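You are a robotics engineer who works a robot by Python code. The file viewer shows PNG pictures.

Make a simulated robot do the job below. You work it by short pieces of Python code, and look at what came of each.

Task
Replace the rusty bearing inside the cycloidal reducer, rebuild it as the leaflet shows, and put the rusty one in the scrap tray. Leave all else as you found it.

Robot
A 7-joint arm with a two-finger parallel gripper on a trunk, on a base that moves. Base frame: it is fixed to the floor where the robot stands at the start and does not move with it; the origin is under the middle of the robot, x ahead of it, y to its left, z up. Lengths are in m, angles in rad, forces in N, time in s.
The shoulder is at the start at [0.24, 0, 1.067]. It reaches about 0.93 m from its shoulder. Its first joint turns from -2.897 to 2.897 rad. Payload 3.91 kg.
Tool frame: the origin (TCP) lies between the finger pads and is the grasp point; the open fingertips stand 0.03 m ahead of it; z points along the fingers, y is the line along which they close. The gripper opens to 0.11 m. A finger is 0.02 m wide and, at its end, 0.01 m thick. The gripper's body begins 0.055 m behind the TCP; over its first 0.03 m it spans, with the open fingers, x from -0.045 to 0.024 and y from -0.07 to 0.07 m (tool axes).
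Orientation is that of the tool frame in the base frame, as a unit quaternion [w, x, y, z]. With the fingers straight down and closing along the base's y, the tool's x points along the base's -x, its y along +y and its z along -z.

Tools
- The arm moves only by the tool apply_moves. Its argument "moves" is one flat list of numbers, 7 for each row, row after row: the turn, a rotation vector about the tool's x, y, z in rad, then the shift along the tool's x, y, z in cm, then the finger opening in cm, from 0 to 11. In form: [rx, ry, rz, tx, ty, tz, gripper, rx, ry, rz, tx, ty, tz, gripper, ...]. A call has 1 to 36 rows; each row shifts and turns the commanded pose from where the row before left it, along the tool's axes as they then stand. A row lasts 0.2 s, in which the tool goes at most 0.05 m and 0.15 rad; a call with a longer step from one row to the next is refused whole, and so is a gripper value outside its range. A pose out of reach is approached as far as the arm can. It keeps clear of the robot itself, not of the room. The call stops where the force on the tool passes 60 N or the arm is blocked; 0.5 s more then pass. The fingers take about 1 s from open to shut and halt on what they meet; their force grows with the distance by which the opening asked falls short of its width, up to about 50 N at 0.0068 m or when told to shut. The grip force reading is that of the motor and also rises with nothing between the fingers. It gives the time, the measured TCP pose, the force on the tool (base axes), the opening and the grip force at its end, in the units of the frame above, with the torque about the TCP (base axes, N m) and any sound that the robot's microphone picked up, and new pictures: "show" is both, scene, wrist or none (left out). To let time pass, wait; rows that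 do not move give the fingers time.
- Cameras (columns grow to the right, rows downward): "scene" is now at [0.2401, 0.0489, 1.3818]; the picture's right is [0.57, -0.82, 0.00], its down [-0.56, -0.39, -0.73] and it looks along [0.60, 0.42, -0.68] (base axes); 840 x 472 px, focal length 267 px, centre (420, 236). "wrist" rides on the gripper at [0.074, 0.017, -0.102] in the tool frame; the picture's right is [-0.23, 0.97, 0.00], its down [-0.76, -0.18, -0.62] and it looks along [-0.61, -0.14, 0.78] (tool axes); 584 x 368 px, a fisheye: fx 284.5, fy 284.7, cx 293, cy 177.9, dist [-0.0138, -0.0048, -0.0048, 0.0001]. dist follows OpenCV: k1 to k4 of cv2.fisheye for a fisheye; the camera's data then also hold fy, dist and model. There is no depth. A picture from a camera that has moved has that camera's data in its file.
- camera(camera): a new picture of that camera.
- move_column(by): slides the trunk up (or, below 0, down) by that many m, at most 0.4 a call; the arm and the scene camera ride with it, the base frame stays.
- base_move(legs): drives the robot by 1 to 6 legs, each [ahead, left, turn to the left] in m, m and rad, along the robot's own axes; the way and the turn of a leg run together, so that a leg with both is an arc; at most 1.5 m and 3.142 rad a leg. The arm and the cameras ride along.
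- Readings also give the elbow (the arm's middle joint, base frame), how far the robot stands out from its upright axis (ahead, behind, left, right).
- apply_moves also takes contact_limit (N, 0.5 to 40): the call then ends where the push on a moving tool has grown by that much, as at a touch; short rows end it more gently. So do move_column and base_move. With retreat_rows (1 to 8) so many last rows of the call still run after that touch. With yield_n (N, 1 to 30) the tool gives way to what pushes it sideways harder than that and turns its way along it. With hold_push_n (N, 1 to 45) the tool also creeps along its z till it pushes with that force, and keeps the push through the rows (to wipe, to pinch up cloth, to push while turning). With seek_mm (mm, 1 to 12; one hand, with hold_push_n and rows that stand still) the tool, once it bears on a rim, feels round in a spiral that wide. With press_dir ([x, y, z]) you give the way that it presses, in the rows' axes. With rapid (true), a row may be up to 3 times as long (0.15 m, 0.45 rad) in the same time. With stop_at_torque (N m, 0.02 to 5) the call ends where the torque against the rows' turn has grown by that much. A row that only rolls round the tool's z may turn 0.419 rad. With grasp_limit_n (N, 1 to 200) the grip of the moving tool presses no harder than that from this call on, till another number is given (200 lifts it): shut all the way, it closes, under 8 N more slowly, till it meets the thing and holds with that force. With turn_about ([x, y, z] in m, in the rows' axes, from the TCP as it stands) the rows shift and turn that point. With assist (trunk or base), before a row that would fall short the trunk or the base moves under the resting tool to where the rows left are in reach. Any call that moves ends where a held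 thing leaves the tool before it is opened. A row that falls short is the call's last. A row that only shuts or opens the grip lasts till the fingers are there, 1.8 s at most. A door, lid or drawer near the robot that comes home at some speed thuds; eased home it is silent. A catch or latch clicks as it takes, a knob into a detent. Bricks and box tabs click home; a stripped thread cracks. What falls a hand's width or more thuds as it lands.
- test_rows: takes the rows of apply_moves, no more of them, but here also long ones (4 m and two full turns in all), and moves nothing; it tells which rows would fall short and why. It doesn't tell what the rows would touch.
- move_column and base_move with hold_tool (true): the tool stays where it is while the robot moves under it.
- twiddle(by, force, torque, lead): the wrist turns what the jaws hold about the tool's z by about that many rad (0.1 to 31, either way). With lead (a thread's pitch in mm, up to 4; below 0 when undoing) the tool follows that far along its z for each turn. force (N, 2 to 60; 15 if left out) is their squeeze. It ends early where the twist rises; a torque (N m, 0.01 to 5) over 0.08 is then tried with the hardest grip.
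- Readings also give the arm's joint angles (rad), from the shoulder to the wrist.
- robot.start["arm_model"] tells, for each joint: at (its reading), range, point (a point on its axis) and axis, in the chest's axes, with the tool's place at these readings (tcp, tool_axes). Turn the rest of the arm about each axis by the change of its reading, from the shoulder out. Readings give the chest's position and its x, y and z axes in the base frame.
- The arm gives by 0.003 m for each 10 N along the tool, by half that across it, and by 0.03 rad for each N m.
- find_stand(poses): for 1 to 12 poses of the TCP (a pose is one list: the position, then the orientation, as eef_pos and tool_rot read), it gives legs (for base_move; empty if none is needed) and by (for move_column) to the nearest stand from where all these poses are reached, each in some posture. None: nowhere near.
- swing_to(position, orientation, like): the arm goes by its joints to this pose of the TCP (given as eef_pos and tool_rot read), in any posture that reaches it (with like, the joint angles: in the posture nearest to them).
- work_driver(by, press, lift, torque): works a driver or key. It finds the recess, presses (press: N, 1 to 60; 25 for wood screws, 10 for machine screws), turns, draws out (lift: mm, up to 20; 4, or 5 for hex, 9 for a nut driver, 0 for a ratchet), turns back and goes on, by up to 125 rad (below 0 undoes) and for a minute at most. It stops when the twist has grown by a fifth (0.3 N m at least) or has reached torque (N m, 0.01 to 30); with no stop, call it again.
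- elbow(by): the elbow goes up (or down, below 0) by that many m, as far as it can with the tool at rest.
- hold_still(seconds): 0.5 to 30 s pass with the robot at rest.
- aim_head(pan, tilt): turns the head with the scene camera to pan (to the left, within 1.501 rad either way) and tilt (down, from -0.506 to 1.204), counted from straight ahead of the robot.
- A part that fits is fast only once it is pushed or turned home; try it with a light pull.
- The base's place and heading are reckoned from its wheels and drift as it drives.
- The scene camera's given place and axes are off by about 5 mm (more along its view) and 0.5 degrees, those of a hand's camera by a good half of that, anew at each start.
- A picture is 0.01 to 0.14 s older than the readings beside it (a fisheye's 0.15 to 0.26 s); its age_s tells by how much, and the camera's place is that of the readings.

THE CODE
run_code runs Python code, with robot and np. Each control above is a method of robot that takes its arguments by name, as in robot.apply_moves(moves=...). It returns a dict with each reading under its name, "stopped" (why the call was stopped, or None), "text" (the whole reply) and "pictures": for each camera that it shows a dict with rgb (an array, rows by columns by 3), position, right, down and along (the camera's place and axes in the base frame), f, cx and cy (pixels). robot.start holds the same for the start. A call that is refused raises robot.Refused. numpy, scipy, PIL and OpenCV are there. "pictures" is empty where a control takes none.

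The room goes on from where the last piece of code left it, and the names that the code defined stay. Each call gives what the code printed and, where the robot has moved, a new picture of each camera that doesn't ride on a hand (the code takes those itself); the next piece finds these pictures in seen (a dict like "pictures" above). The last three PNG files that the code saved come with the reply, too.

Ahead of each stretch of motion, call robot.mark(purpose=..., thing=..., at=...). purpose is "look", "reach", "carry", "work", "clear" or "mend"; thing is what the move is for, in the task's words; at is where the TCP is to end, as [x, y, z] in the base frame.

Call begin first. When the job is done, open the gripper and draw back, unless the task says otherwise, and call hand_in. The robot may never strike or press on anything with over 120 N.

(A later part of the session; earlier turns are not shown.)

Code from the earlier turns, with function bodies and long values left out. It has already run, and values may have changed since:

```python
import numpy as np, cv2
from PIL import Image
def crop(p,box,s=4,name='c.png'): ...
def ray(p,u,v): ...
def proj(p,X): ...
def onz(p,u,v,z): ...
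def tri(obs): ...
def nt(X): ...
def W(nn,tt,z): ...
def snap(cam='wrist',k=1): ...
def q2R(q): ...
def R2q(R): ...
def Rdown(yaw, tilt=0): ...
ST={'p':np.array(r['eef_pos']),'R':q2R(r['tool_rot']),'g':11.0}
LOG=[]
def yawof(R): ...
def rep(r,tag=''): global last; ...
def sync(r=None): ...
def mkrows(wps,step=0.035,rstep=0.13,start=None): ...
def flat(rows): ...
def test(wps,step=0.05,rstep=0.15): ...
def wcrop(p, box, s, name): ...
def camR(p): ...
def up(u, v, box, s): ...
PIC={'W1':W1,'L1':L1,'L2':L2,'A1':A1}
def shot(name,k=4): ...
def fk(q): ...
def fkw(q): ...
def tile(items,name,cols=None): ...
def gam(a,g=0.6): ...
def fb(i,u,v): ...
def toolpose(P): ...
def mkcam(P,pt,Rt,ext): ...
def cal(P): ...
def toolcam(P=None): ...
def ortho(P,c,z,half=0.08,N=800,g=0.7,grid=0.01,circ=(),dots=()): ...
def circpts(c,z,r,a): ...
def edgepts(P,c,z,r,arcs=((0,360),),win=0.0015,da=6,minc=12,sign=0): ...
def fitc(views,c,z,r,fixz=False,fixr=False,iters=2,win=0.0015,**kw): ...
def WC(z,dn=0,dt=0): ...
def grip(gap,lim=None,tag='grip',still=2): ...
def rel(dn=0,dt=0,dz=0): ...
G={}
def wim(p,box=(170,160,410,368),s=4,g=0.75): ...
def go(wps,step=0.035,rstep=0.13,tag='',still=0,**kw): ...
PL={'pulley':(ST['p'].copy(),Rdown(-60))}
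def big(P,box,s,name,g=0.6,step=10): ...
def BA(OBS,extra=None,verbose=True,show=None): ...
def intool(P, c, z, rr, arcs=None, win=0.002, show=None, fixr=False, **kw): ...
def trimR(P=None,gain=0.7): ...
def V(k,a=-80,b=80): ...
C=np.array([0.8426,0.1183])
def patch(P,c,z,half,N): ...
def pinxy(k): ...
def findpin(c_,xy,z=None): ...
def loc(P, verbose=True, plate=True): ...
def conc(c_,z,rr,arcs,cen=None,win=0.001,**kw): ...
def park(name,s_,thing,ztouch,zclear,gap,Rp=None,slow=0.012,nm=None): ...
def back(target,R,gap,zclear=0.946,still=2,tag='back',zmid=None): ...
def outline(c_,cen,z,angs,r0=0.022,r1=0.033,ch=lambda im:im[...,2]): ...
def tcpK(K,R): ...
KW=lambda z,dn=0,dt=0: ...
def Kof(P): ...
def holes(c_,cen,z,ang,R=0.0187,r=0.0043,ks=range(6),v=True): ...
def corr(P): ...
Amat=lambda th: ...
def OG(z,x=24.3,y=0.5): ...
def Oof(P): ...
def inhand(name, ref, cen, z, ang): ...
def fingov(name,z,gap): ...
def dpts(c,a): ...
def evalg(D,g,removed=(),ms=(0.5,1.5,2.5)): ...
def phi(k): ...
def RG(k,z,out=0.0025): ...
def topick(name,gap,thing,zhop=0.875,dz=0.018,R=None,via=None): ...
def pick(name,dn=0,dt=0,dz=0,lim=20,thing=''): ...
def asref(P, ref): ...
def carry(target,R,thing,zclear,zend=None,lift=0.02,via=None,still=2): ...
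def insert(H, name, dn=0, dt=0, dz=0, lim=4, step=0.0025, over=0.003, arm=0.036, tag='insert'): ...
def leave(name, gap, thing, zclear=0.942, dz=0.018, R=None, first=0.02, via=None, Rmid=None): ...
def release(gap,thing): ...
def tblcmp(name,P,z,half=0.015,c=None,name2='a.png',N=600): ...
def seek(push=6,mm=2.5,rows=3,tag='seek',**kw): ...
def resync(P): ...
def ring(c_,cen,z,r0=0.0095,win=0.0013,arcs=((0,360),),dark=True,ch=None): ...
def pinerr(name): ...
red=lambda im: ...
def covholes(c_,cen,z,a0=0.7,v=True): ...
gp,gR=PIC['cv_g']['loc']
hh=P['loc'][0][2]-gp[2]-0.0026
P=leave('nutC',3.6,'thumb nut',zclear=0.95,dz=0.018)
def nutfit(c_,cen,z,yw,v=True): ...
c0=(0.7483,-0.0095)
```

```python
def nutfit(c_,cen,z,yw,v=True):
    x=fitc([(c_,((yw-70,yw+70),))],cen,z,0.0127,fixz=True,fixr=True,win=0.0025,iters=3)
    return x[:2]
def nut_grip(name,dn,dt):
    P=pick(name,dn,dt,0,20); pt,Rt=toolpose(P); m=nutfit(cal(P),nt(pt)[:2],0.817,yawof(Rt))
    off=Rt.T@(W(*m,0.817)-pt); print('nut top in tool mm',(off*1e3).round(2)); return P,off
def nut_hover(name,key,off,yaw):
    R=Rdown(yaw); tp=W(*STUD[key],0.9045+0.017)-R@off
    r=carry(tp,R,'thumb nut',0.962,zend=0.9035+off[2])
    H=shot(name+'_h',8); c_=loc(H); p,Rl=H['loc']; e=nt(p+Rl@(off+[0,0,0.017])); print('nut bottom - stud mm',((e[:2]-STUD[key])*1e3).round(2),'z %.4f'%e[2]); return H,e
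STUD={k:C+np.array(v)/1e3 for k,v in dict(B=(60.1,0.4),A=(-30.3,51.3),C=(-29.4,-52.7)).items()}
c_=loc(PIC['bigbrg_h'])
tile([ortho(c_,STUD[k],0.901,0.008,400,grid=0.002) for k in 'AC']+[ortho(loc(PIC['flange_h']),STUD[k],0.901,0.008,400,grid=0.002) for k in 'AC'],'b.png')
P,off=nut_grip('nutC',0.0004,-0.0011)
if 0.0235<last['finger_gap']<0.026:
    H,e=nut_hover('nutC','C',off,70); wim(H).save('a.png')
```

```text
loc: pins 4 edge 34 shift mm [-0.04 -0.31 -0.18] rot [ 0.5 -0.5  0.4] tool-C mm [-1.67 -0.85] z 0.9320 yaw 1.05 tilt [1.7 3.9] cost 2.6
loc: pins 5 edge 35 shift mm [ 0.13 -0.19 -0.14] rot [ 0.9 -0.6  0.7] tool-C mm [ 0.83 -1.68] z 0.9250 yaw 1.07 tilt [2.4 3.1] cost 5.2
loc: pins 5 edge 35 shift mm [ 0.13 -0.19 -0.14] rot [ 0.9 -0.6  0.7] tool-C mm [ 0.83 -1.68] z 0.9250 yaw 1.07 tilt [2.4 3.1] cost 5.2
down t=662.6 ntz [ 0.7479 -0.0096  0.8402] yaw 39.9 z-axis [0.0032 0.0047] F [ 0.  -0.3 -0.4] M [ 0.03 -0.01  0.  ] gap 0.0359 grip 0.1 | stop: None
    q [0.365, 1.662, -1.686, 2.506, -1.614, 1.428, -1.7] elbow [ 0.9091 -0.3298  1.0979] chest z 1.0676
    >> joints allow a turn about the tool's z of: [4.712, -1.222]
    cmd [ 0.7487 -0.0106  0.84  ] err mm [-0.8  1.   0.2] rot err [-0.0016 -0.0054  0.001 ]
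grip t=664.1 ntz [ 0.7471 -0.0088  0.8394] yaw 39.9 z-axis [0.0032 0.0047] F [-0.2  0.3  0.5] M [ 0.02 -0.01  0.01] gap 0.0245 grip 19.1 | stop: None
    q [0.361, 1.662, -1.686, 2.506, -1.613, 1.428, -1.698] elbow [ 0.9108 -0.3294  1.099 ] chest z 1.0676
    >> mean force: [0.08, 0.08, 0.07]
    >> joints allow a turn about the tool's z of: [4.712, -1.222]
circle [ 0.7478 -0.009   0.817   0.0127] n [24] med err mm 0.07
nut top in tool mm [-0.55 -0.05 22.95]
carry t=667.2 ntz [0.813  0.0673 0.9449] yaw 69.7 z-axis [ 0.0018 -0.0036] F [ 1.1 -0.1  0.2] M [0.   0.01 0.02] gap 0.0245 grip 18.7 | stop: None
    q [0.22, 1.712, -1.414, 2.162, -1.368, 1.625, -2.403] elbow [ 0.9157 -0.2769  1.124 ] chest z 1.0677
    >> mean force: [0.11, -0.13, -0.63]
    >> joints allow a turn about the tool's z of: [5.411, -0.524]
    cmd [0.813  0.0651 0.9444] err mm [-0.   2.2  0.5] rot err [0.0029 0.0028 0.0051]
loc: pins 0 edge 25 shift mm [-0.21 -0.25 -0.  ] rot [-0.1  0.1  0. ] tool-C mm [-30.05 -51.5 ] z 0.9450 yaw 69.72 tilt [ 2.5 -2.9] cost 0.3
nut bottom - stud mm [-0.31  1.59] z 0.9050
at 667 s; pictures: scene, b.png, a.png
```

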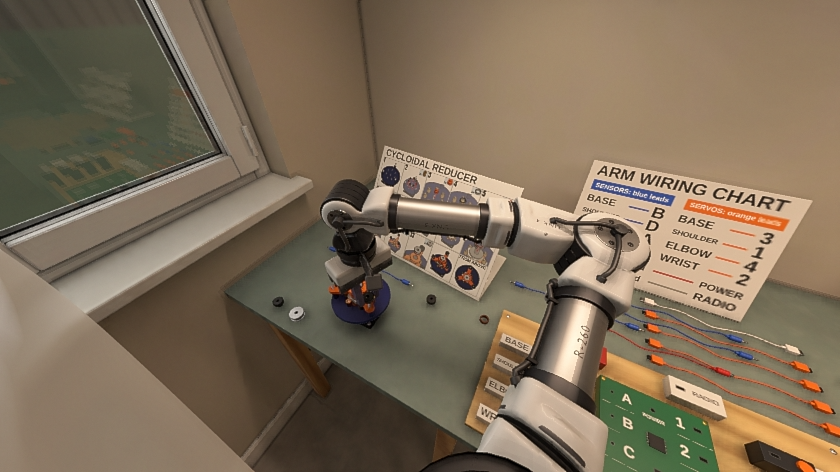

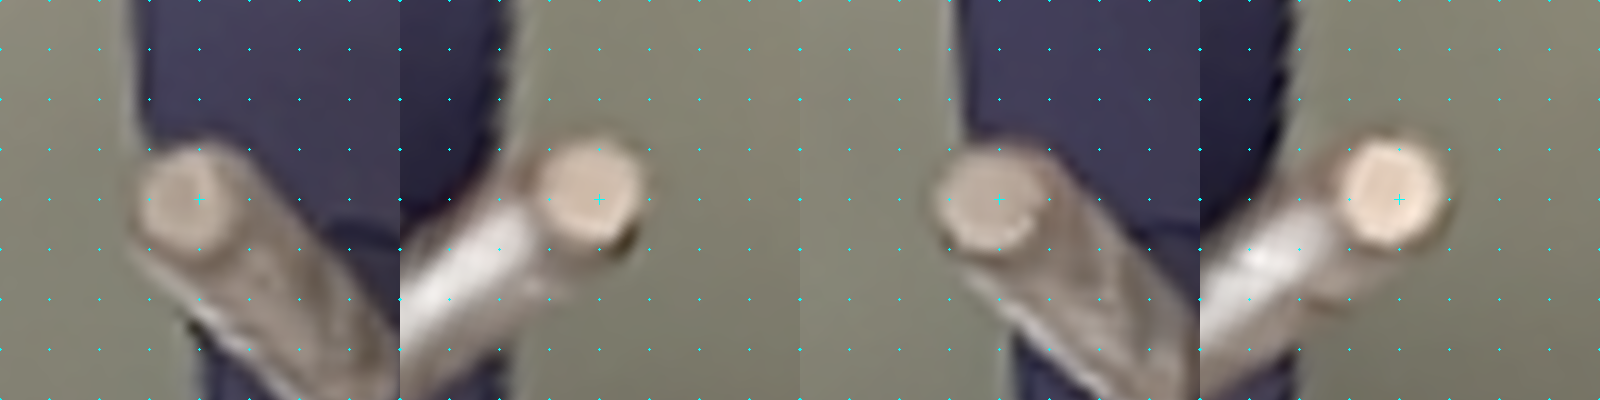

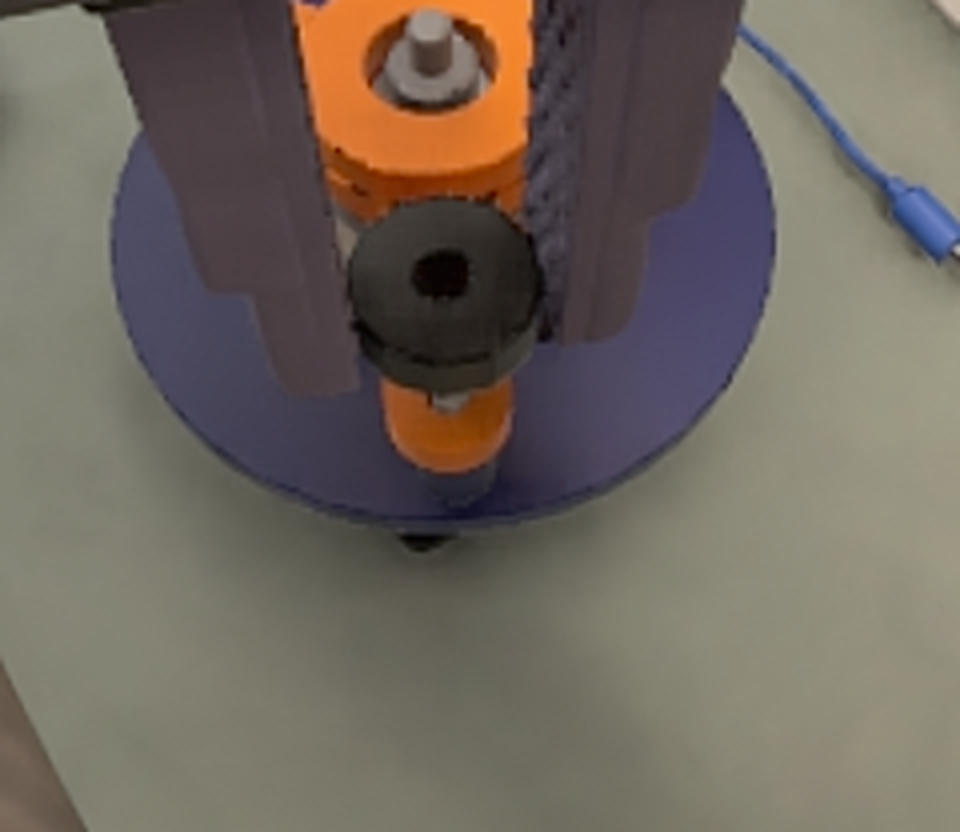

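```python
STUD['C']=STUD['C']+[0.0002,0.0002]; STUD['A']=STUD['A']+[0,0.0003]
def nut_lower(name,key,e,off):
    d=(STUD[key]-e[:2])*0.8
    r=go([(rel(d[0],d[1],-0.001),None),(rel(d[0],d[1],-(e[2]-0.8865)-0.001),None,None,0.0022)],tag='lower',contact_limit=3)
    H=shot(name+'_in',8); c_=loc(H); p,Rl=H['loc']; e=nt(p+Rl@(off+[0,0,0.017])); print('nut bottom - stud mm',((e[:2]-STUD[key])*1e3).round(2),'z %.4f'%e[2]); return H,e
H,e=nut_lower('nutC','C',e,off); wim(H).save('a.png')
```

```text
lower t=668.6 ntz [0.8126 0.0657 0.9412] yaw 69.7 z-axis [ 0.0044 -0.0045] F [0.1 0.2 1.1] M [0.   0.01 0.03] gap 0.0245 grip 18.7 | stop: stopped in row 4: the force on the tool changed by as much as was asked; the commanded pose now lies on the row's line, as far along as the tool got
    q [0.225, 1.707, -1.421, 2.168, -1.375, 1.62, -2.403] elbow [ 0.9159 -0.2811  1.1215] chest z 1.0676
    >> joints allow a turn about the tool's z of: [5.411, -0.524]
    >> stopped in row 4: the force on the tool changed by as much as was asked; the commanded pose now lies on the row's line, as far along as the tool got
    cmd [0.8134 0.064  0.9412] err mm [-0.8  1.8  0. ] rot err [0.0057 0.0027 0.0051]
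loc: pins 0 edge 23 shift mm [ 0.64 -0.45 -0.06] rot [-0.1 -0.2 -0.1] tool-C mm [-29.49 -53.29] z 0.9416 yaw 69.74 tilt [ 3.8 -2.4] cost 0.5
nut bottom - stud mm [ 0.1  -0.39] z 0.9016
at 669 s; pictures: scene, a.png
```

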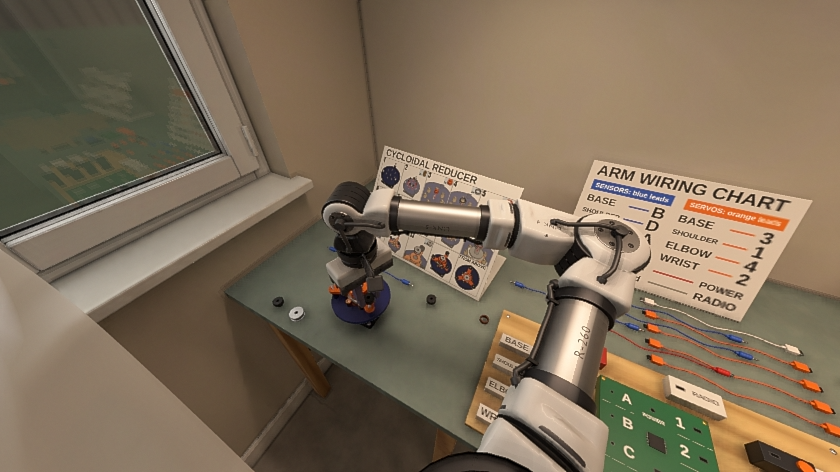

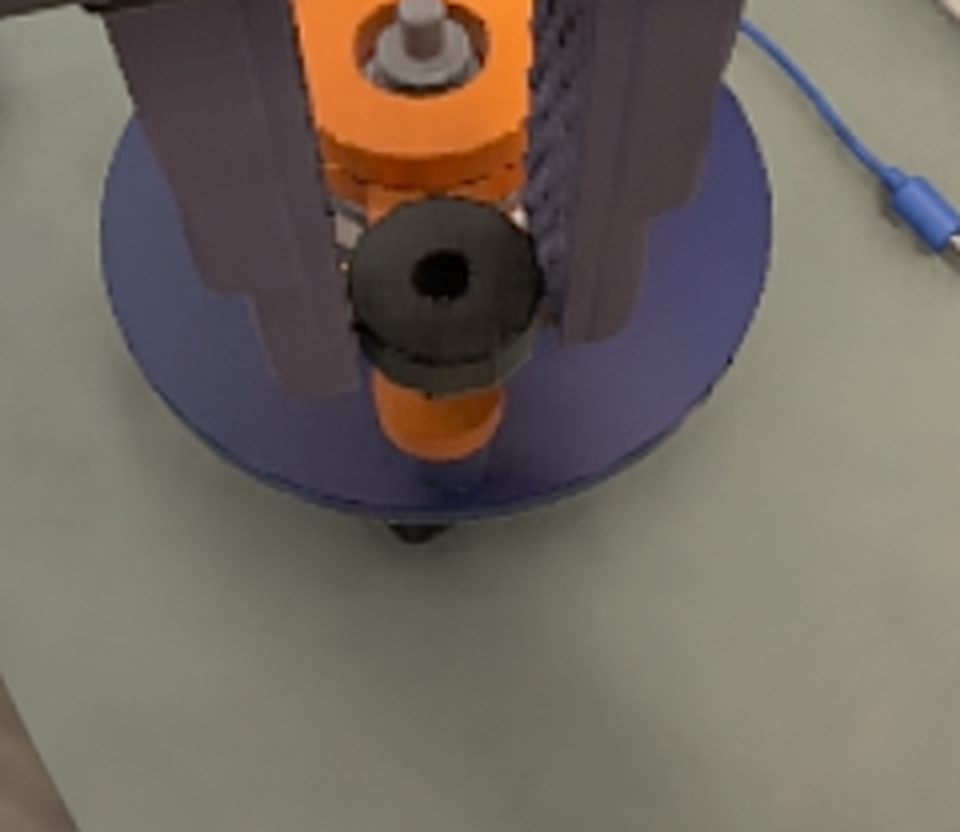

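```python
def nut_where(name,key,off):
    H=shot(name,8); c_=loc(H); p,Rl=H['loc']; e=nt(p+Rl@(off+[0,0,0.017])); print('nut bottom - stud mm',((e[:2]-STUD[key])*1e3).round(2),'z %.4f'%e[2]); return H,e
robot.mark(purpose='work',thing='thumb nut',at=W(*STUD['C'],0.9265).tolist())
r=seek(4,2.0); H,e=nut_where('nutC_in2','C',off); resync(H); wim(H).save('a.png')
```

```text
seek t=673.0 ntz [0.8137 0.0678 0.9297] yaw 70.2 z-axis [-0.0027  0.0009] F [ 1.2  0.9 -0.3] M [0.01 0.06 0.01] gap 0.0245 grip 18.5 | stop: stopped in row 3: it sank and bears again, or is held from two sides; the commanded pose is now the measured one
    q [0.223, 1.689, -1.447, 2.169, -1.4, 1.604, -2.412] elbow [ 0.9172 -0.2803  1.1123] chest z 1.0676
    >> mean force: [0.07, 0.21, 2.09]
    >> joints allow a turn about the tool's z of: [5.411, -0.524]
    >> the tool went since the first touch: [-0.0004, 0.0015, -0.0121]
    >> stopped in row 3: it sank and bears again, or is held from two sides; the commanded pose is now the measured one
loc: pins 0 edge 20 shift mm [ 0.26 -0.45 -0.15] rot [-0.2 -0.1 -0.1] tool-C mm [-29.54 -51.51] z 0.9293 yaw 70.17 tilt [-2.8  2.1] cost 0.3
nut bottom - stud mm [-0.22  1.58] z 0.8894
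at 673 s; pictures: scene, a.png
```

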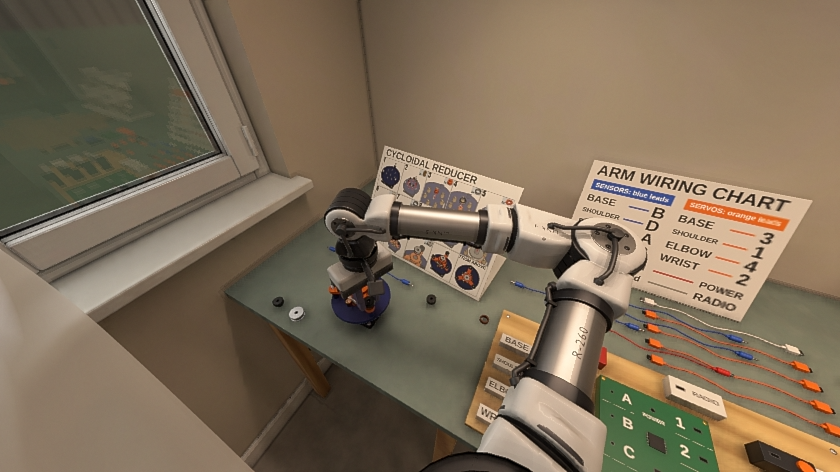

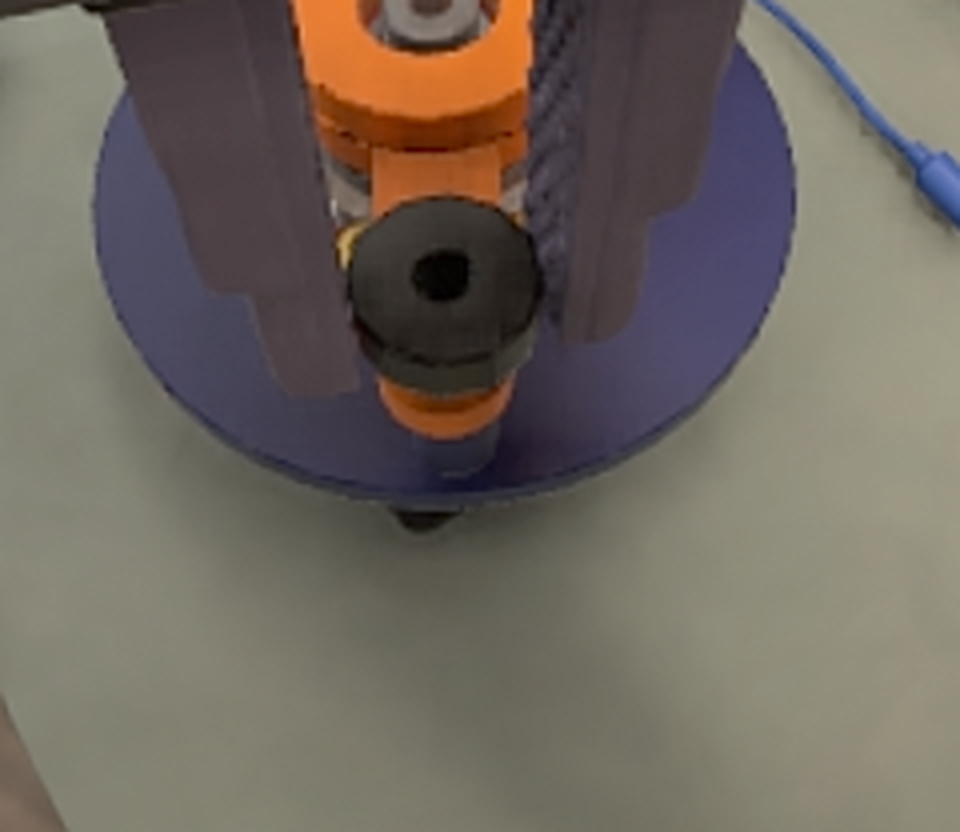

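```python
for k,f in (('L1','a.png'),('L2','b.png')):
    im=Image.fromarray(gam(PIC[k]['rgb'][::-1,::-1],0.9)); im.resize((im.width*3,im.height*3),Image.LANCZOS).save(f)
for i in range(8,15): print(i,LOG[i][0],LOG[i][1]['text'].replace('\n',' | ')[:700])
```

```text
8 pull clock: 20.0 | eef_pos: [0.7686, 0.3691, 0.9513] | tool_rot: [0.0, 0.361, 0.933, 0.002] | ft_force: [-0.3, -0.5, -0.6] | mean force: [0.52, -0.1, -0.16] | moment: [-0.02, 0.0, 0.01] | finger_gap: 0.0327 | grip_force: 31.5 | joint angles: [0.11, 1.85, -1.513, 1.958, -1.295, 1.517, -0.248] | elbow: [0.9373, 0.0497, 1.1683] | joints allow a turn about the tool's z of: [3.316, -2.793] | trunk travel left (down, up): [-0.582, 0.1] | robot x, y, heading: [0.3793, -0.1268, 0.309] | stands out: [0.656, 0.34, 0.45, 0.34] | chest position: [0.51, -0.0826, 1.0654] | chest axes: [[0.953, 0.303, 0.0], [-0.303, 0.953, 0.0], [0.0, 0.0, 1.0]] | head pan, tilt: [0.499, 0.719] | heard: pop
9 carry clock: 22.5 | eef_pos: [0.6374, 0.4661, 0.8485] | tool_rot: [0.001, 0.361, 0.933, 0.003] | ft_force: [0.3, 0.0, -0.4] | moment: [0.02, 0.04, 0.0] | finger_gap: 0.0327 | grip_force: 31.2 | joint angles: [-0.349, 1.73, -1.738, 1.74, -1.443, 1.379, -0.033] | elbow: [0.865, 0.1923, 1.1185] | joints allow a turn about the tool's z of: [3.142, -2.967] | trunk travel left (down, up): [-0.582, 0.1] | robot x, y, heading: [0.3793, -0.1268, 0.309] | stands out: [0.634, 0.34, 0.581, 0.34] | chest position: [0.51, -0.0826, 1.0654] | chest axes: [[0.953, 0.303, 0.0001], [-0.303, 0.953, 0.0], [-0.0001, 0.0, 1.0]] | head pan, tilt: [0.499, 0.719]
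10 touch clock: 25.1 | eef_pos: [0.6378, 0.4654, 0.8314] | tool_rot: [0.0, 0.361, 0.933, 0.002] | ft_force: [-0.1, -1.0, 0.4] | moment: [-0.05, 0.02, 0.01] | finger_gap: 0.0327 | grip_force: 31.3 | joint angles: [-0.356, 1.709, -1.763, 1.733, -1.468, 1.36, -0.031] | elbow: [0.8658, 0.1946, 1.108] | joints allow a turn about the tool's z of: [3.142, -2.967] | trunk travel left (down, up): [-0.581, 0.102] | robot x, y, heading: [0.3793, -0.1268, 0.309] | stands out: [0.634, 0.34, 0.581, 0.34] | chest position: [0.51, -0.0826, 1.0654] | chest axes: [[0.953, 0.3031, 0.0], [-0.3031, 0.953, 0.0], [0.0, 0.0, 1.0]] | head pan, tilt: [0.499, 0.719] | stopped in row 11: the force on the tool changed by as much
11 open clock: 25.9 | eef_pos: [0.6366, 0.4651, 0.8329] | tool_rot: [0.0, 0.361, 0.933, 0.002] | ft_force: [-0.8, 0.3, 0.4] | mean force: [0.18, -0.14, -0.3] | moment: [-0.01, 0.02, 0.03] | finger_gap: 0.0458 | grip_force: 0.1 | joint angles: [-0.356, 1.709, -1.763, 1.737, -1.468, 1.36, -0.028] | elbow: [0.8656, 0.198, 1.1093] | joints allow a turn about the tool's z of: [3.142, -2.967] | trunk travel left (down, up): [-0.581, 0.102] | robot x, y, heading: [0.3793, -0.1268, 0.309] | stands out: [0.634, 0.34, 0.581, 0.34] | chest position: [0.51, -0.0826, 1.0654] | chest axes: [[0.953, 0.303, 0.0], [-0.303, 0.953, 0.0], [0.0, 0.0, 1.0]] | head pan, tilt: [0.499, 0.719]
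12 toA clock: 28.0 | eef_pos: [0.7208, 0.41, 0.9443] | tool_rot: [-0.001, 0.361, 0.933, 0.001] | ft_force: [0.8, -0.2, 0.0] | moment: [-0.04, -0.01, -0.02] | finger_gap: 0.0377 | grip_force: 0.0 | joint angles: [-0.059, 1.85, -1.559, 1.874, -1.3, 1.494, -0.171] | elbow: [0.9163, 0.1041, 1.1673] | joints allow a turn about the tool's z of: [3.316, -2.793] | trunk travel left (down, up): [-0.581, 0.102] | robot x, y, heading: [0.3793, -0.1268, 0.309] | stands out: [0.654, 0.34, 0.502, 0.34] | chest position: [0.5101, -0.0826, 1.0654] | chest axes: [[0.953, 0.303, 0.0], [-0.303, 0.953, 0.0], [0.0, 0.0, 1.0]] | head pan, tilt: [0.499, 0.719]
13 downA clock: 29.4 | eef_pos: [0.7226, 0.4094, 0.9259] | tool_rot: [-0.001, 0.361, 0.933, 0.001] | ft_force: [-0.6, 0.9, -0.1] | mean force: [0.26, 0.26, 0.39] | moment: [0.02, -0.02, 0.0] | finger_gap: 0.036 | grip_force: 0.0 | joint angles: [-0.061, 1.829, -1.59, 1.883, -1.33, 1.47, -0.168] | elbow: [0.9193, 0.1072, 1.1601] | joints allow a turn about the tool's z of: [3.316, -2.793] | trunk travel left (down, up): [-0.581, 0.102] | robot x, y, heading: [0.3793, -0.1268, 0.309] | stands out: [0.656, 0.34, 0.502, 0.34] | chest position: [0.51, -0.0826, 1.0654] | chest axes: [[0.953, 0.303, 0.0], [-0.303, 0.953, 0.0], [0.0, 0.0, 1.0]] | head pan, tilt: [0.499, 0.719]
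14 tw clock: 63.0 | eef_pos: [0.7226, 0.4096, 0.9267] | tool_rot: [-0.002, 0.36, 0.933, -0.003] | ft_force: [-0.4, 0.3, 0.3] | mean force: [-0.03, 0.47, -0.07] | moment: [0.02, 0.05, 0.0] | finger_gap: 0.0391 | grip_force: 0.1 | joint angles: [-0.063, 1.852, -1.604, 1.88, -1.307, 1.457, -0.176] | elbow: [0.9164, 0.1077, 1.1648] | trunk travel left (down, up): [-0.581, 0.102] | robot x, y, heading: [0.3793, -0.1268, 0.309] | stands out: [0.654, 0.34, 0.502, 0.34] | chest position: [0.51, -0.0826, 1.0654] | chest axes: [[0.953, 0.303, 0.0], [-0.303, 0.953, 0.0], [0.0, 0.0, 1.0]] | head pan, tilt: [0.499, 0.719] | fingers rolled: -6.283 | strokes: 4
at 673 s; pictures: a.png, b.png
```

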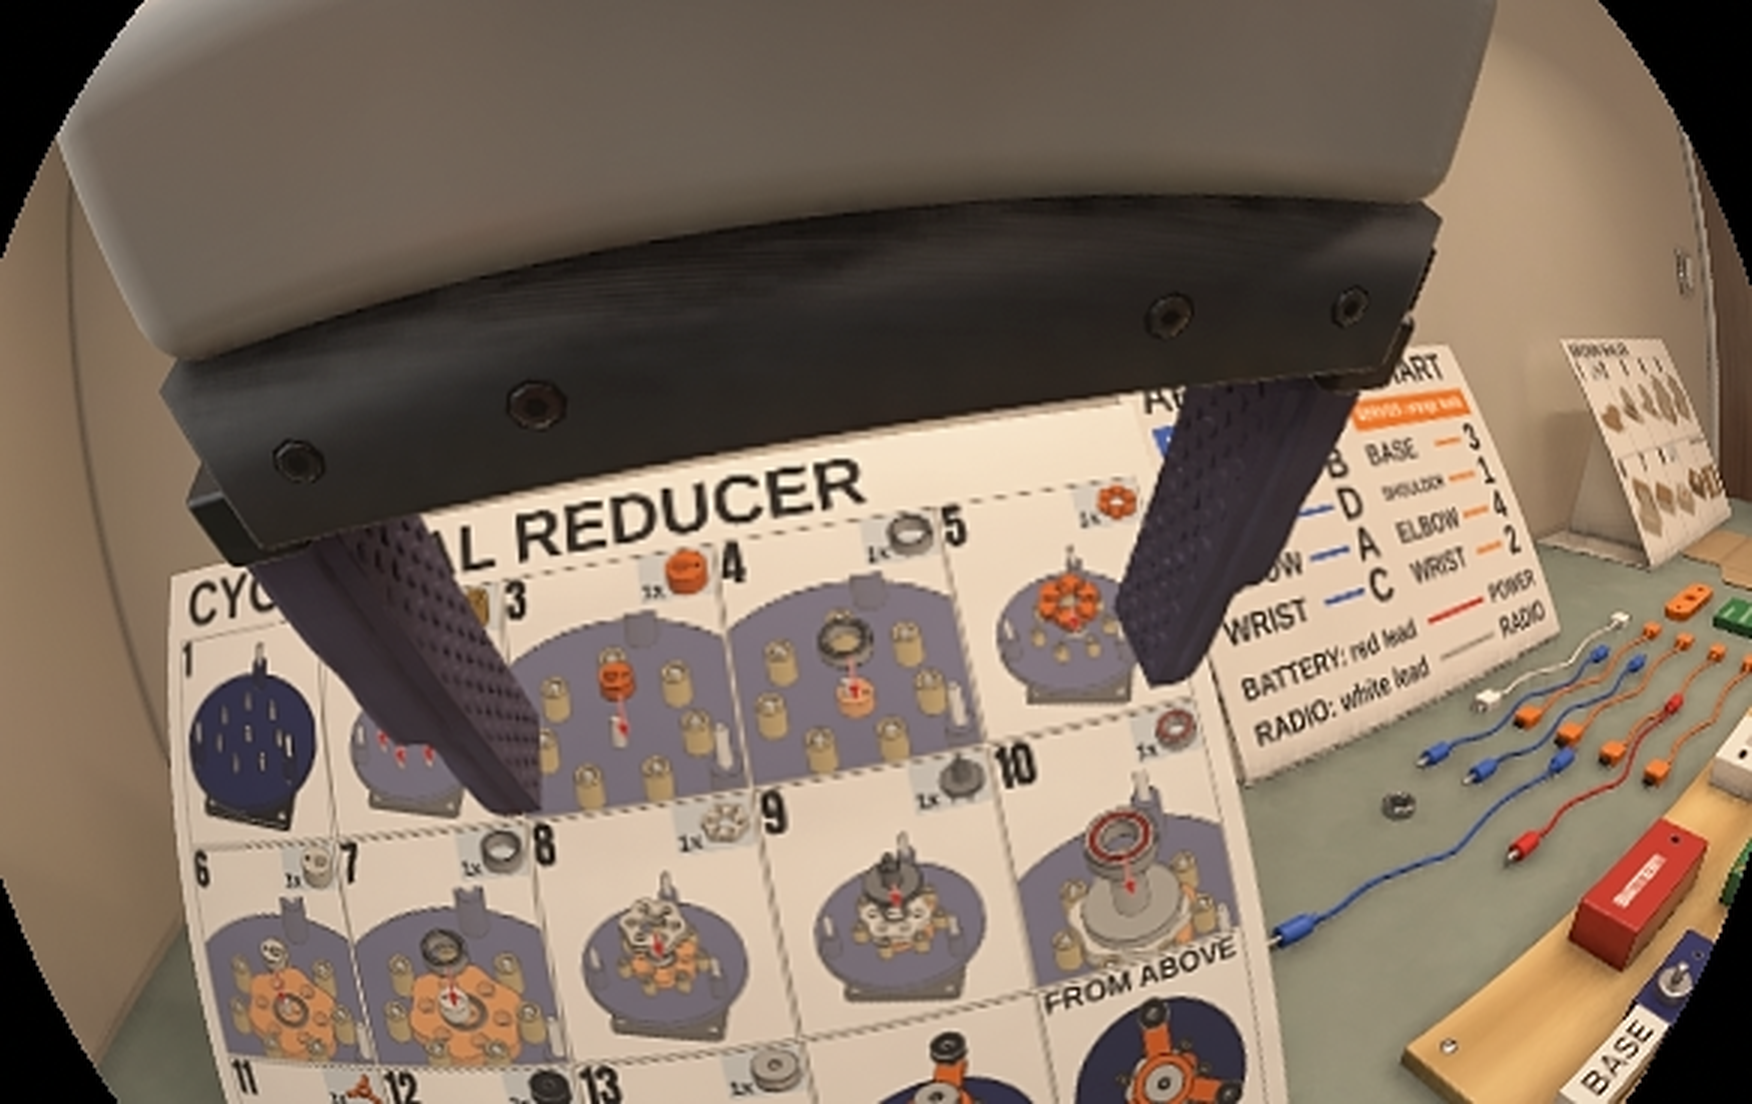

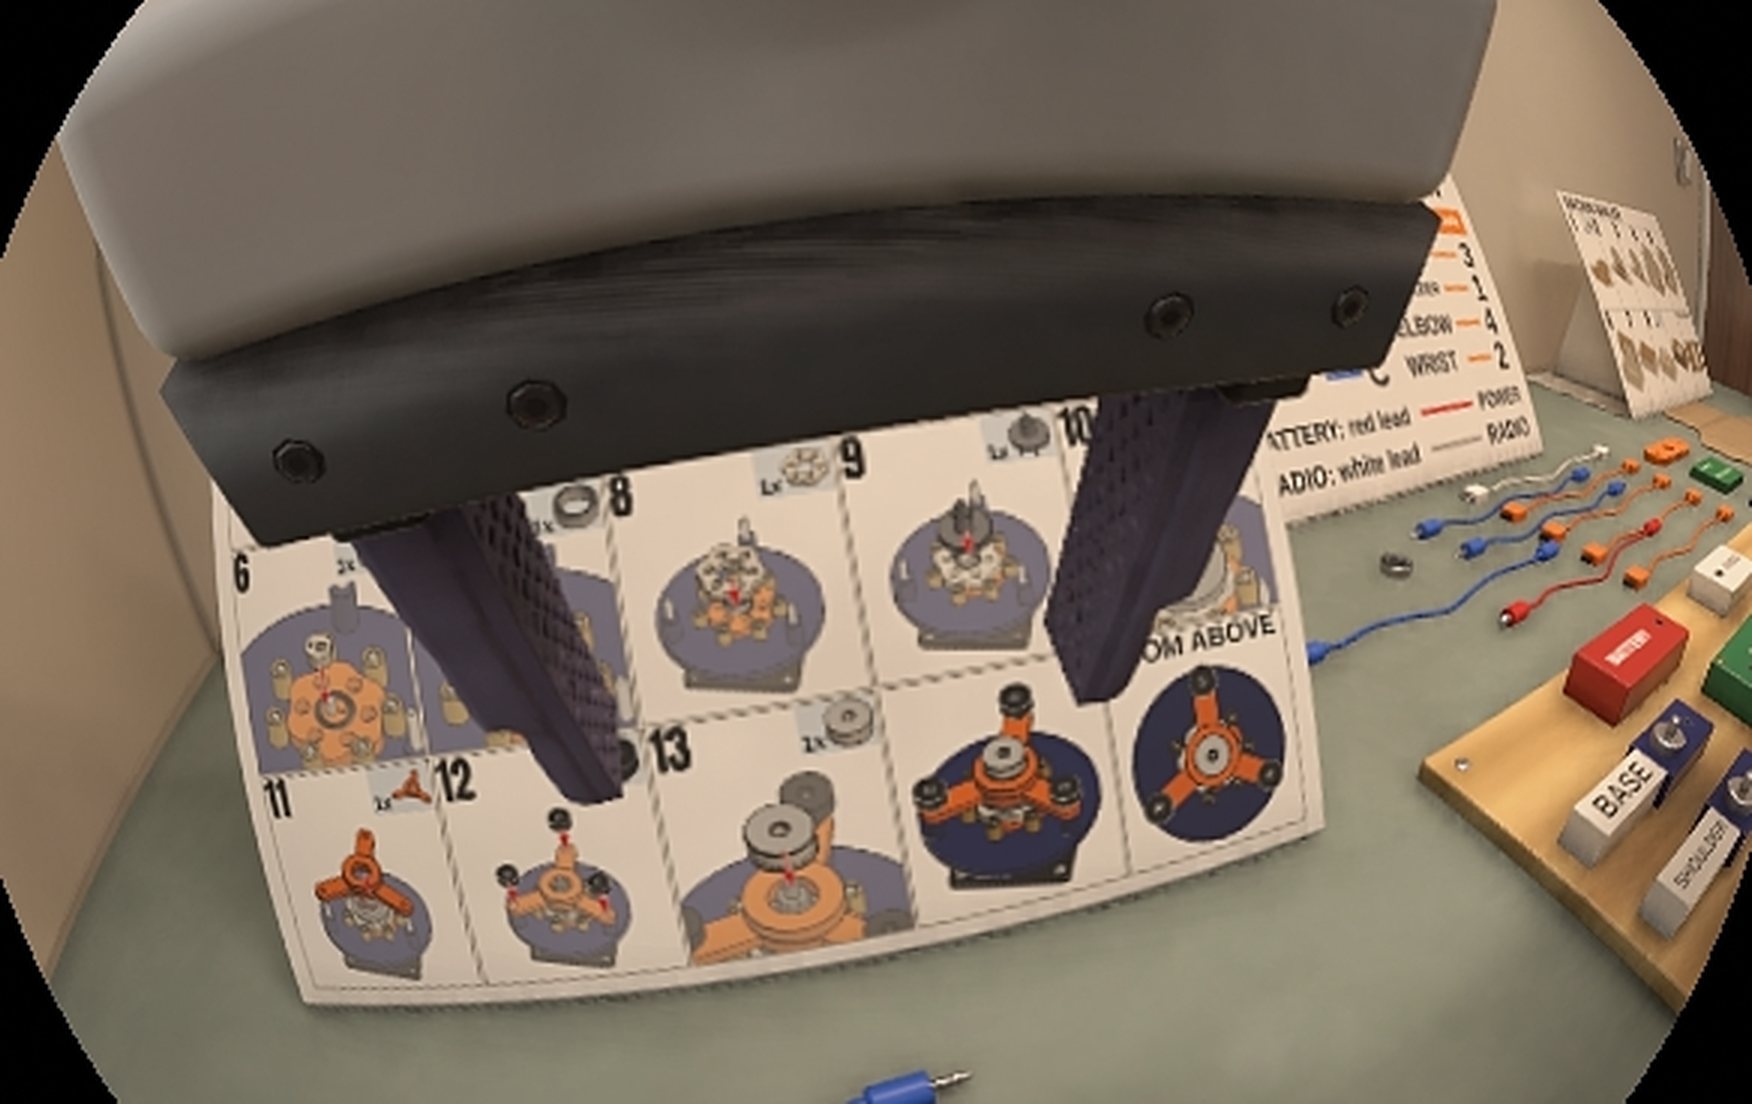

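```python
robot.mark(purpose='work',thing='thumb nut',at=W(*STUD['C'],0.9265).tolist())
r=rep(robot.twiddle(by=25,force=20,torque=0.25,lead=1.0),'tw')
H=shot('nutC_tw1',8); c_=loc(H); wim(H).save('a.png')
```

```text
tw t=743.1 ntz [0.8136 0.0659 0.9258] yaw -127.4 z-axis [-0.0058 -0.0081] F [ 0.8 -0.5  0.3] M [0.01 0.04 0.  ] gap 0.0385 grip 0.0 | stop: None
    q [0.227, 2.019, -1.634, 2.166, -1.211, 1.283, 0.951] elbow [ 0.886  -0.2752  1.2255] chest z 1.0701
    >> mean force: [0.02, -0.04, 0.05]
    >> fingers rolled: 19.967
    >> strokes: 8
loc: pins 1 edge 40 shift mm [ 0.25  0.88 -0.22] rot [-0.5 -0.4 -0.1] tool-C mm [-29.27 -51.96] z 0.9265 yaw -127.44 tilt [ -5.9 -10. ] cost 1.8
at 743 s; pictures: scene, a.png
```

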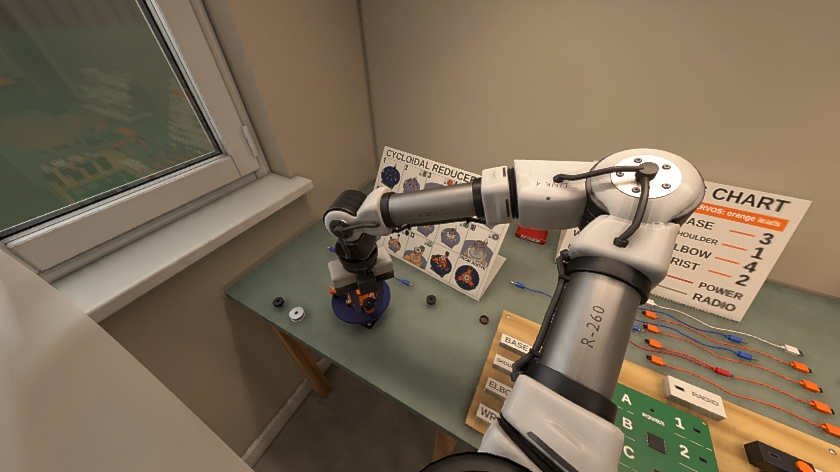

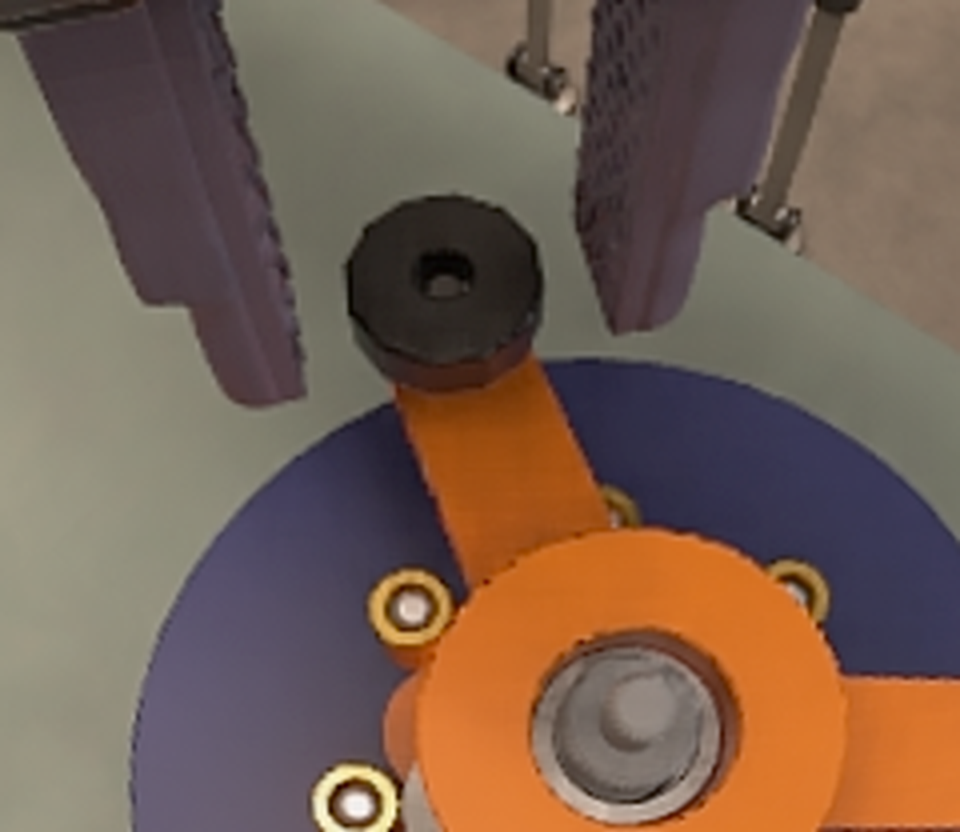

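```python
r=rep(robot.twiddle(by=6,force=20,torque=0.25,lead=1.0),'tw')
H=shot('nutC_tw2',8); c_=loc(H); p,Rl=H['loc']
tile([ortho(c_,STUD['C'],0.9035,0.018,500,g=0.5,grid=0.004,circ=[(*STUD['C'],0.0127)]),ortho(loc(PIC['nC0']),STUD['C'],0.9035,0.018,500,g=0.5,grid=0.004,circ=[(*STUD['C'],0.0127)])],'a.png')
```

```text
tw t=754.6 ntz [0.8133 0.0657 0.9258] yaw -134.9 z-axis [-0.0088 -0.0062] F [-0.6 -0.5 -0.2] M [0.01 0.02 0.01] gap 0.0385 grip 0.1 | stop: the twist at the wrist rose to the torque asked for
    q [0.227, 2.037, -1.642, 2.166, -1.199, 1.267, 1.075] elbow [ 0.8849 -0.2736  1.2293] chest z 1.0701
    >> mean force: [-0.16, -0.01, 0.16]
    >> fingers rolled: 0.017
    >> strokes: 2
    >> stopped: the twist at the wrist rose to the torque asked for
loc: pins 1 edge 38 shift mm [-0.04  0.13 -0.24] rot [-0.7 -0.7 -0.3] tool-C mm [-29.56 -52.4 ] z 0.9262 yaw -135.02 tilt [-8.1 -7.7] cost 2.1
loc: pins 2 edge 42 shift mm [ 0.7  -0.09 -0.05] rot [-0.2  0.1  0.3] tool-C mm [-29.   -54.49] z 0.9450 yaw -102.22 tilt [ 1.  -3.9] cost 1.3
at 755 s; pictures: scene, a.png
```

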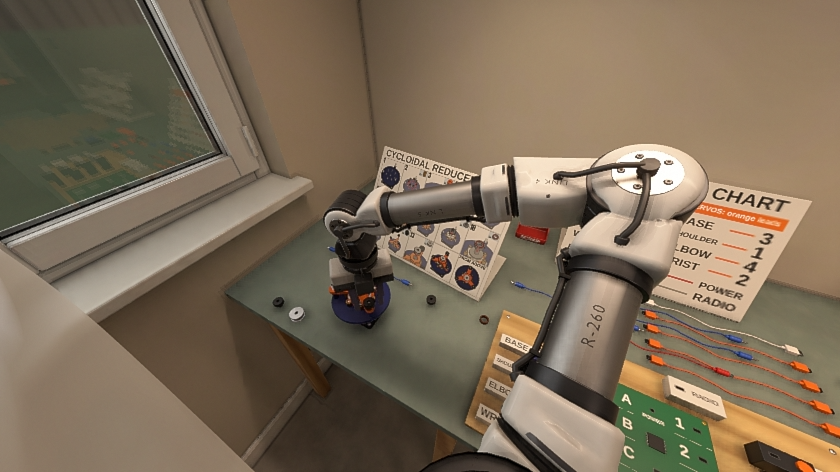

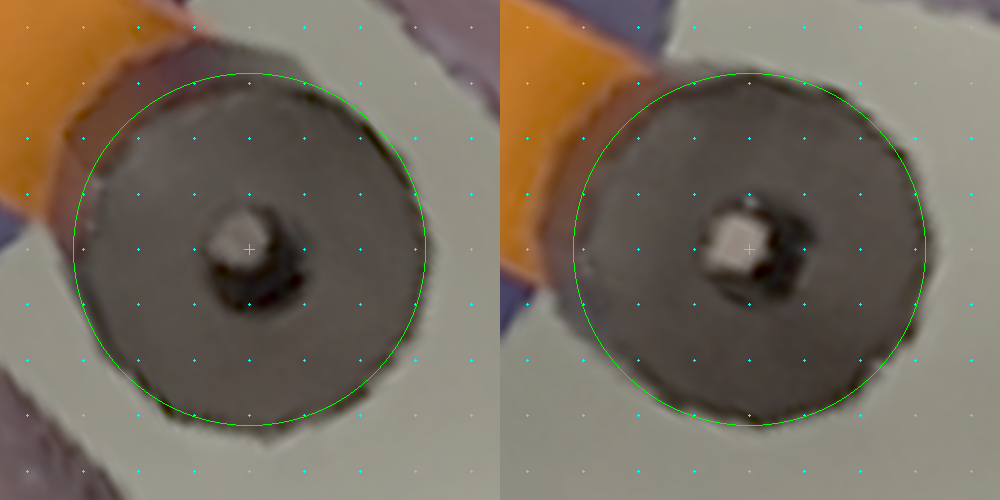

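```python
resync(H); ST['g']=3.85
PL['nutB']=(W(0.9415,-0.0211,0.840),Rdown(-50))
P=leave('nutB',3.6,'thumb nut',zclear=0.95,dz=0.018)
pt,Rt=toolpose(P); m=nutfit(cal(P),(0.9415,-0.0211),0.817,-50); print('nut - tool',(m-nt(pt)[:2])*1e3,'nut - cmd',(m-nt(ST['p'])[:2])*1e3)
tile([ortho(cal(PIC[k]),(0.9415,-0.0211),0.817,0.02,600,g=0.5,grid=0.004,dots=[nt(toolpose(PIC[k])[0])[:2]]) for k in ('nB_rel','nutB_pk0')],'a.png')
```

```text
to nutB t=758.8 ntz [ 0.9424 -0.0206  0.8575] yaw -49.9 z-axis [0.0039 0.0022] F [-0.4 -0.2  1.2] M [-0.    0.02  0.02] gap 0.0361 grip 0.0 | stop: None
    q [0.504, 1.635, -1.627, 2.04, -1.541, 1.491, -0.74] elbow [ 0.8912 -0.3759  1.0896] chest z 1.0695
    >> mean force: [-0.18, 0.07, -0.2]
    >> joints allow a turn about the tool's z of: [3.665, -2.269]
    cmd [ 0.9415 -0.0211  0.858 ] err mm [ 0.9  0.5 -0.5] rot err [-0.0044 -0.0008 -0.0024]
circle [ 0.9412 -0.0225  0.817   0.0127] n [24] med err mm 0.12
nut - tool [-1.6348 -1.5857] nut - cmd [-0.3269 -1.3528]
at 759 s; pictures: scene, a.png
```

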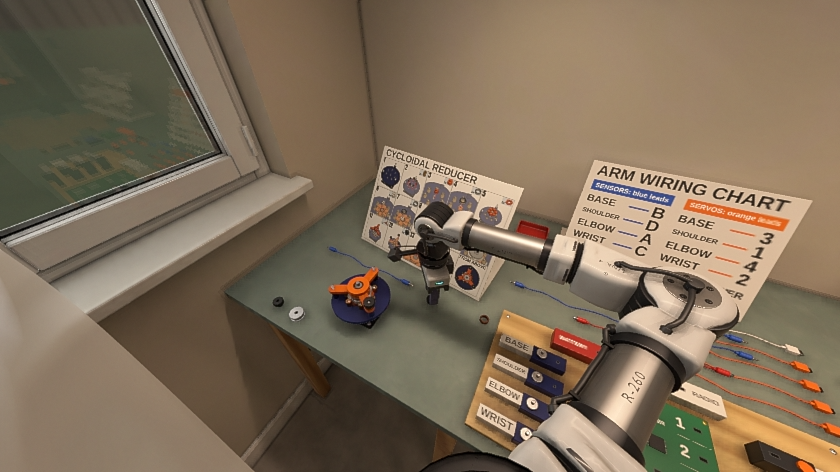

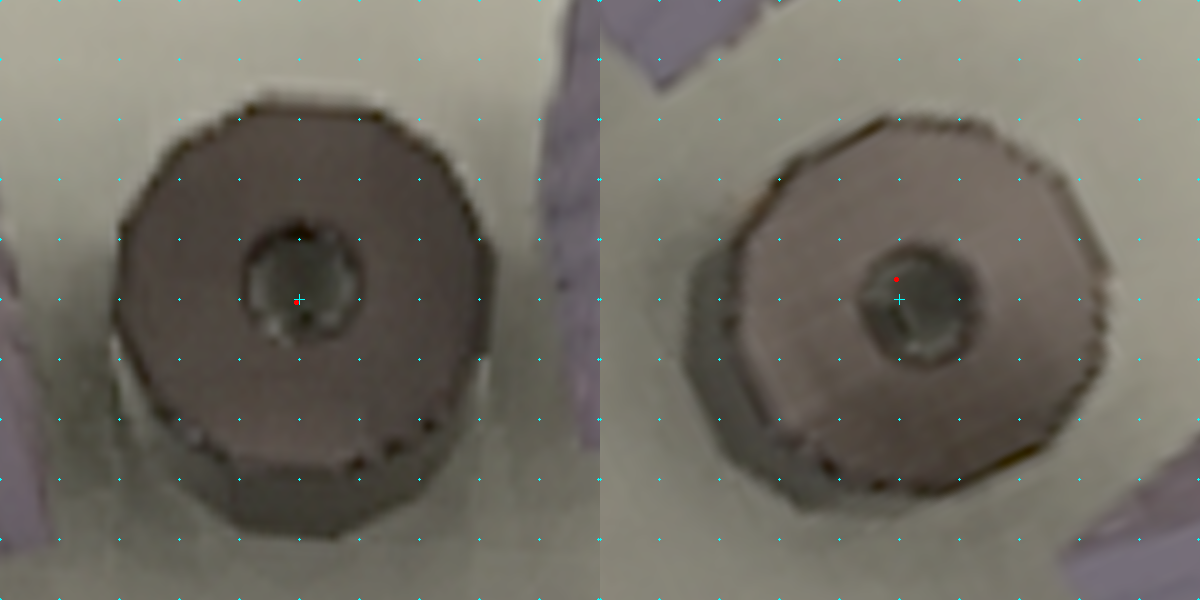

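```python
b=nt(ST['p'])[:2]+[-0.001,-0.0015]
r=go([(W(*b,0.847),Rdown(-33),None,0.007),(W(*b,0.840),None,None,0.003)],tag='down',contact_limit=3,still=1)
r=grip(0,20); P=shot('nutB_pk1',6); pt,Rt=toolpose(P); m=nutfit(cal(P),nt(pt)[:2],0.817,yawof(Rt)); off=Rt.T@(W(*m,0.817)-pt); print('nut top in tool mm',(off*1e3).round(2))
if 0.0235<last['finger_gap']<0.026:
    H,e=nut_hover('nutB','B',off,45); wim(H).save('a.png')
```

```text
down t=760.4 ntz [ 0.9416 -0.0205  0.8406] yaw -32.8 z-axis [0.0027 0.001 ] F [-0.6  0.2  0.4] M [0.03 0.01 0.  ] gap 0.0361 grip 0.1 | stop: None
    q [0.506, 1.614, -1.662, 2.046, -1.576, 1.468, -1.035] elbow [ 0.8929 -0.3795  1.084 ] chest z 1.0695
    >> joints allow a turn about the tool's z of: [4.014, -1.92]
    cmd [ 0.9405 -0.0226  0.84  ] err mm [1.1 2.1 0.6] rot err [-0.0022 -0.0017 -0.0041]
grip t=762.0 ntz [ 0.9416 -0.0205  0.8406] yaw -32.8 z-axis [0.0027 0.001 ] F [-0.2 -0.4 -1.1] M [ 0.03 -0.01 -0.02] gap 0.0247 grip 17.9 | stop: None
    q [0.506, 1.614, -1.662, 2.046, -1.576, 1.468, -1.035] elbow [ 0.8929 -0.3795  1.084 ] chest z 1.0695
    >> mean force: [0.04, 0.13, 0.25]
    >> joints allow a turn about the tool's z of: [4.014, -1.92]
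circle [ 0.9419 -0.0218  0.817   0.0127] n [24] med err mm 0.10
nut top in tool mm [-0.9  -0.1  23.37]
carry t=766.3 ntz [0.903  0.1206 0.944 ] yaw 45.0 z-axis [ 0.0005 -0.0019] F [-0.3 -0.1  0.5] M [ 0.02 -0.05 -0.01] gap 0.0247 grip 18.1 | stop: None
    q [0.11, 1.688, -1.456, 1.813, -1.428, 1.656, -2.213] elbow [ 0.9201 -0.2384  1.1137] chest z 1.0695
    >> mean force: [-0.28, 0.13, -0.38]
    >> joints allow a turn about the tool's z of: [5.236, -0.698]
    cmd [0.902  0.1181 0.9449] err mm [ 1.   2.5 -0.9] rot err [0.0017 0.001  0.0005]
loc: pins 1 edge 36 shift mm [ 0.42 -0.29  0.27] rot [ 0.1  0.  -0.1] tool-C mm [60.54  0.92] z 0.9449 yaw 44.93 tilt [-0.3 -2.3] cost 0.5
nut bottom - stud mm [1.14 1.  ] z 0.9045
at 766 s; pictures: scene, a.png
```

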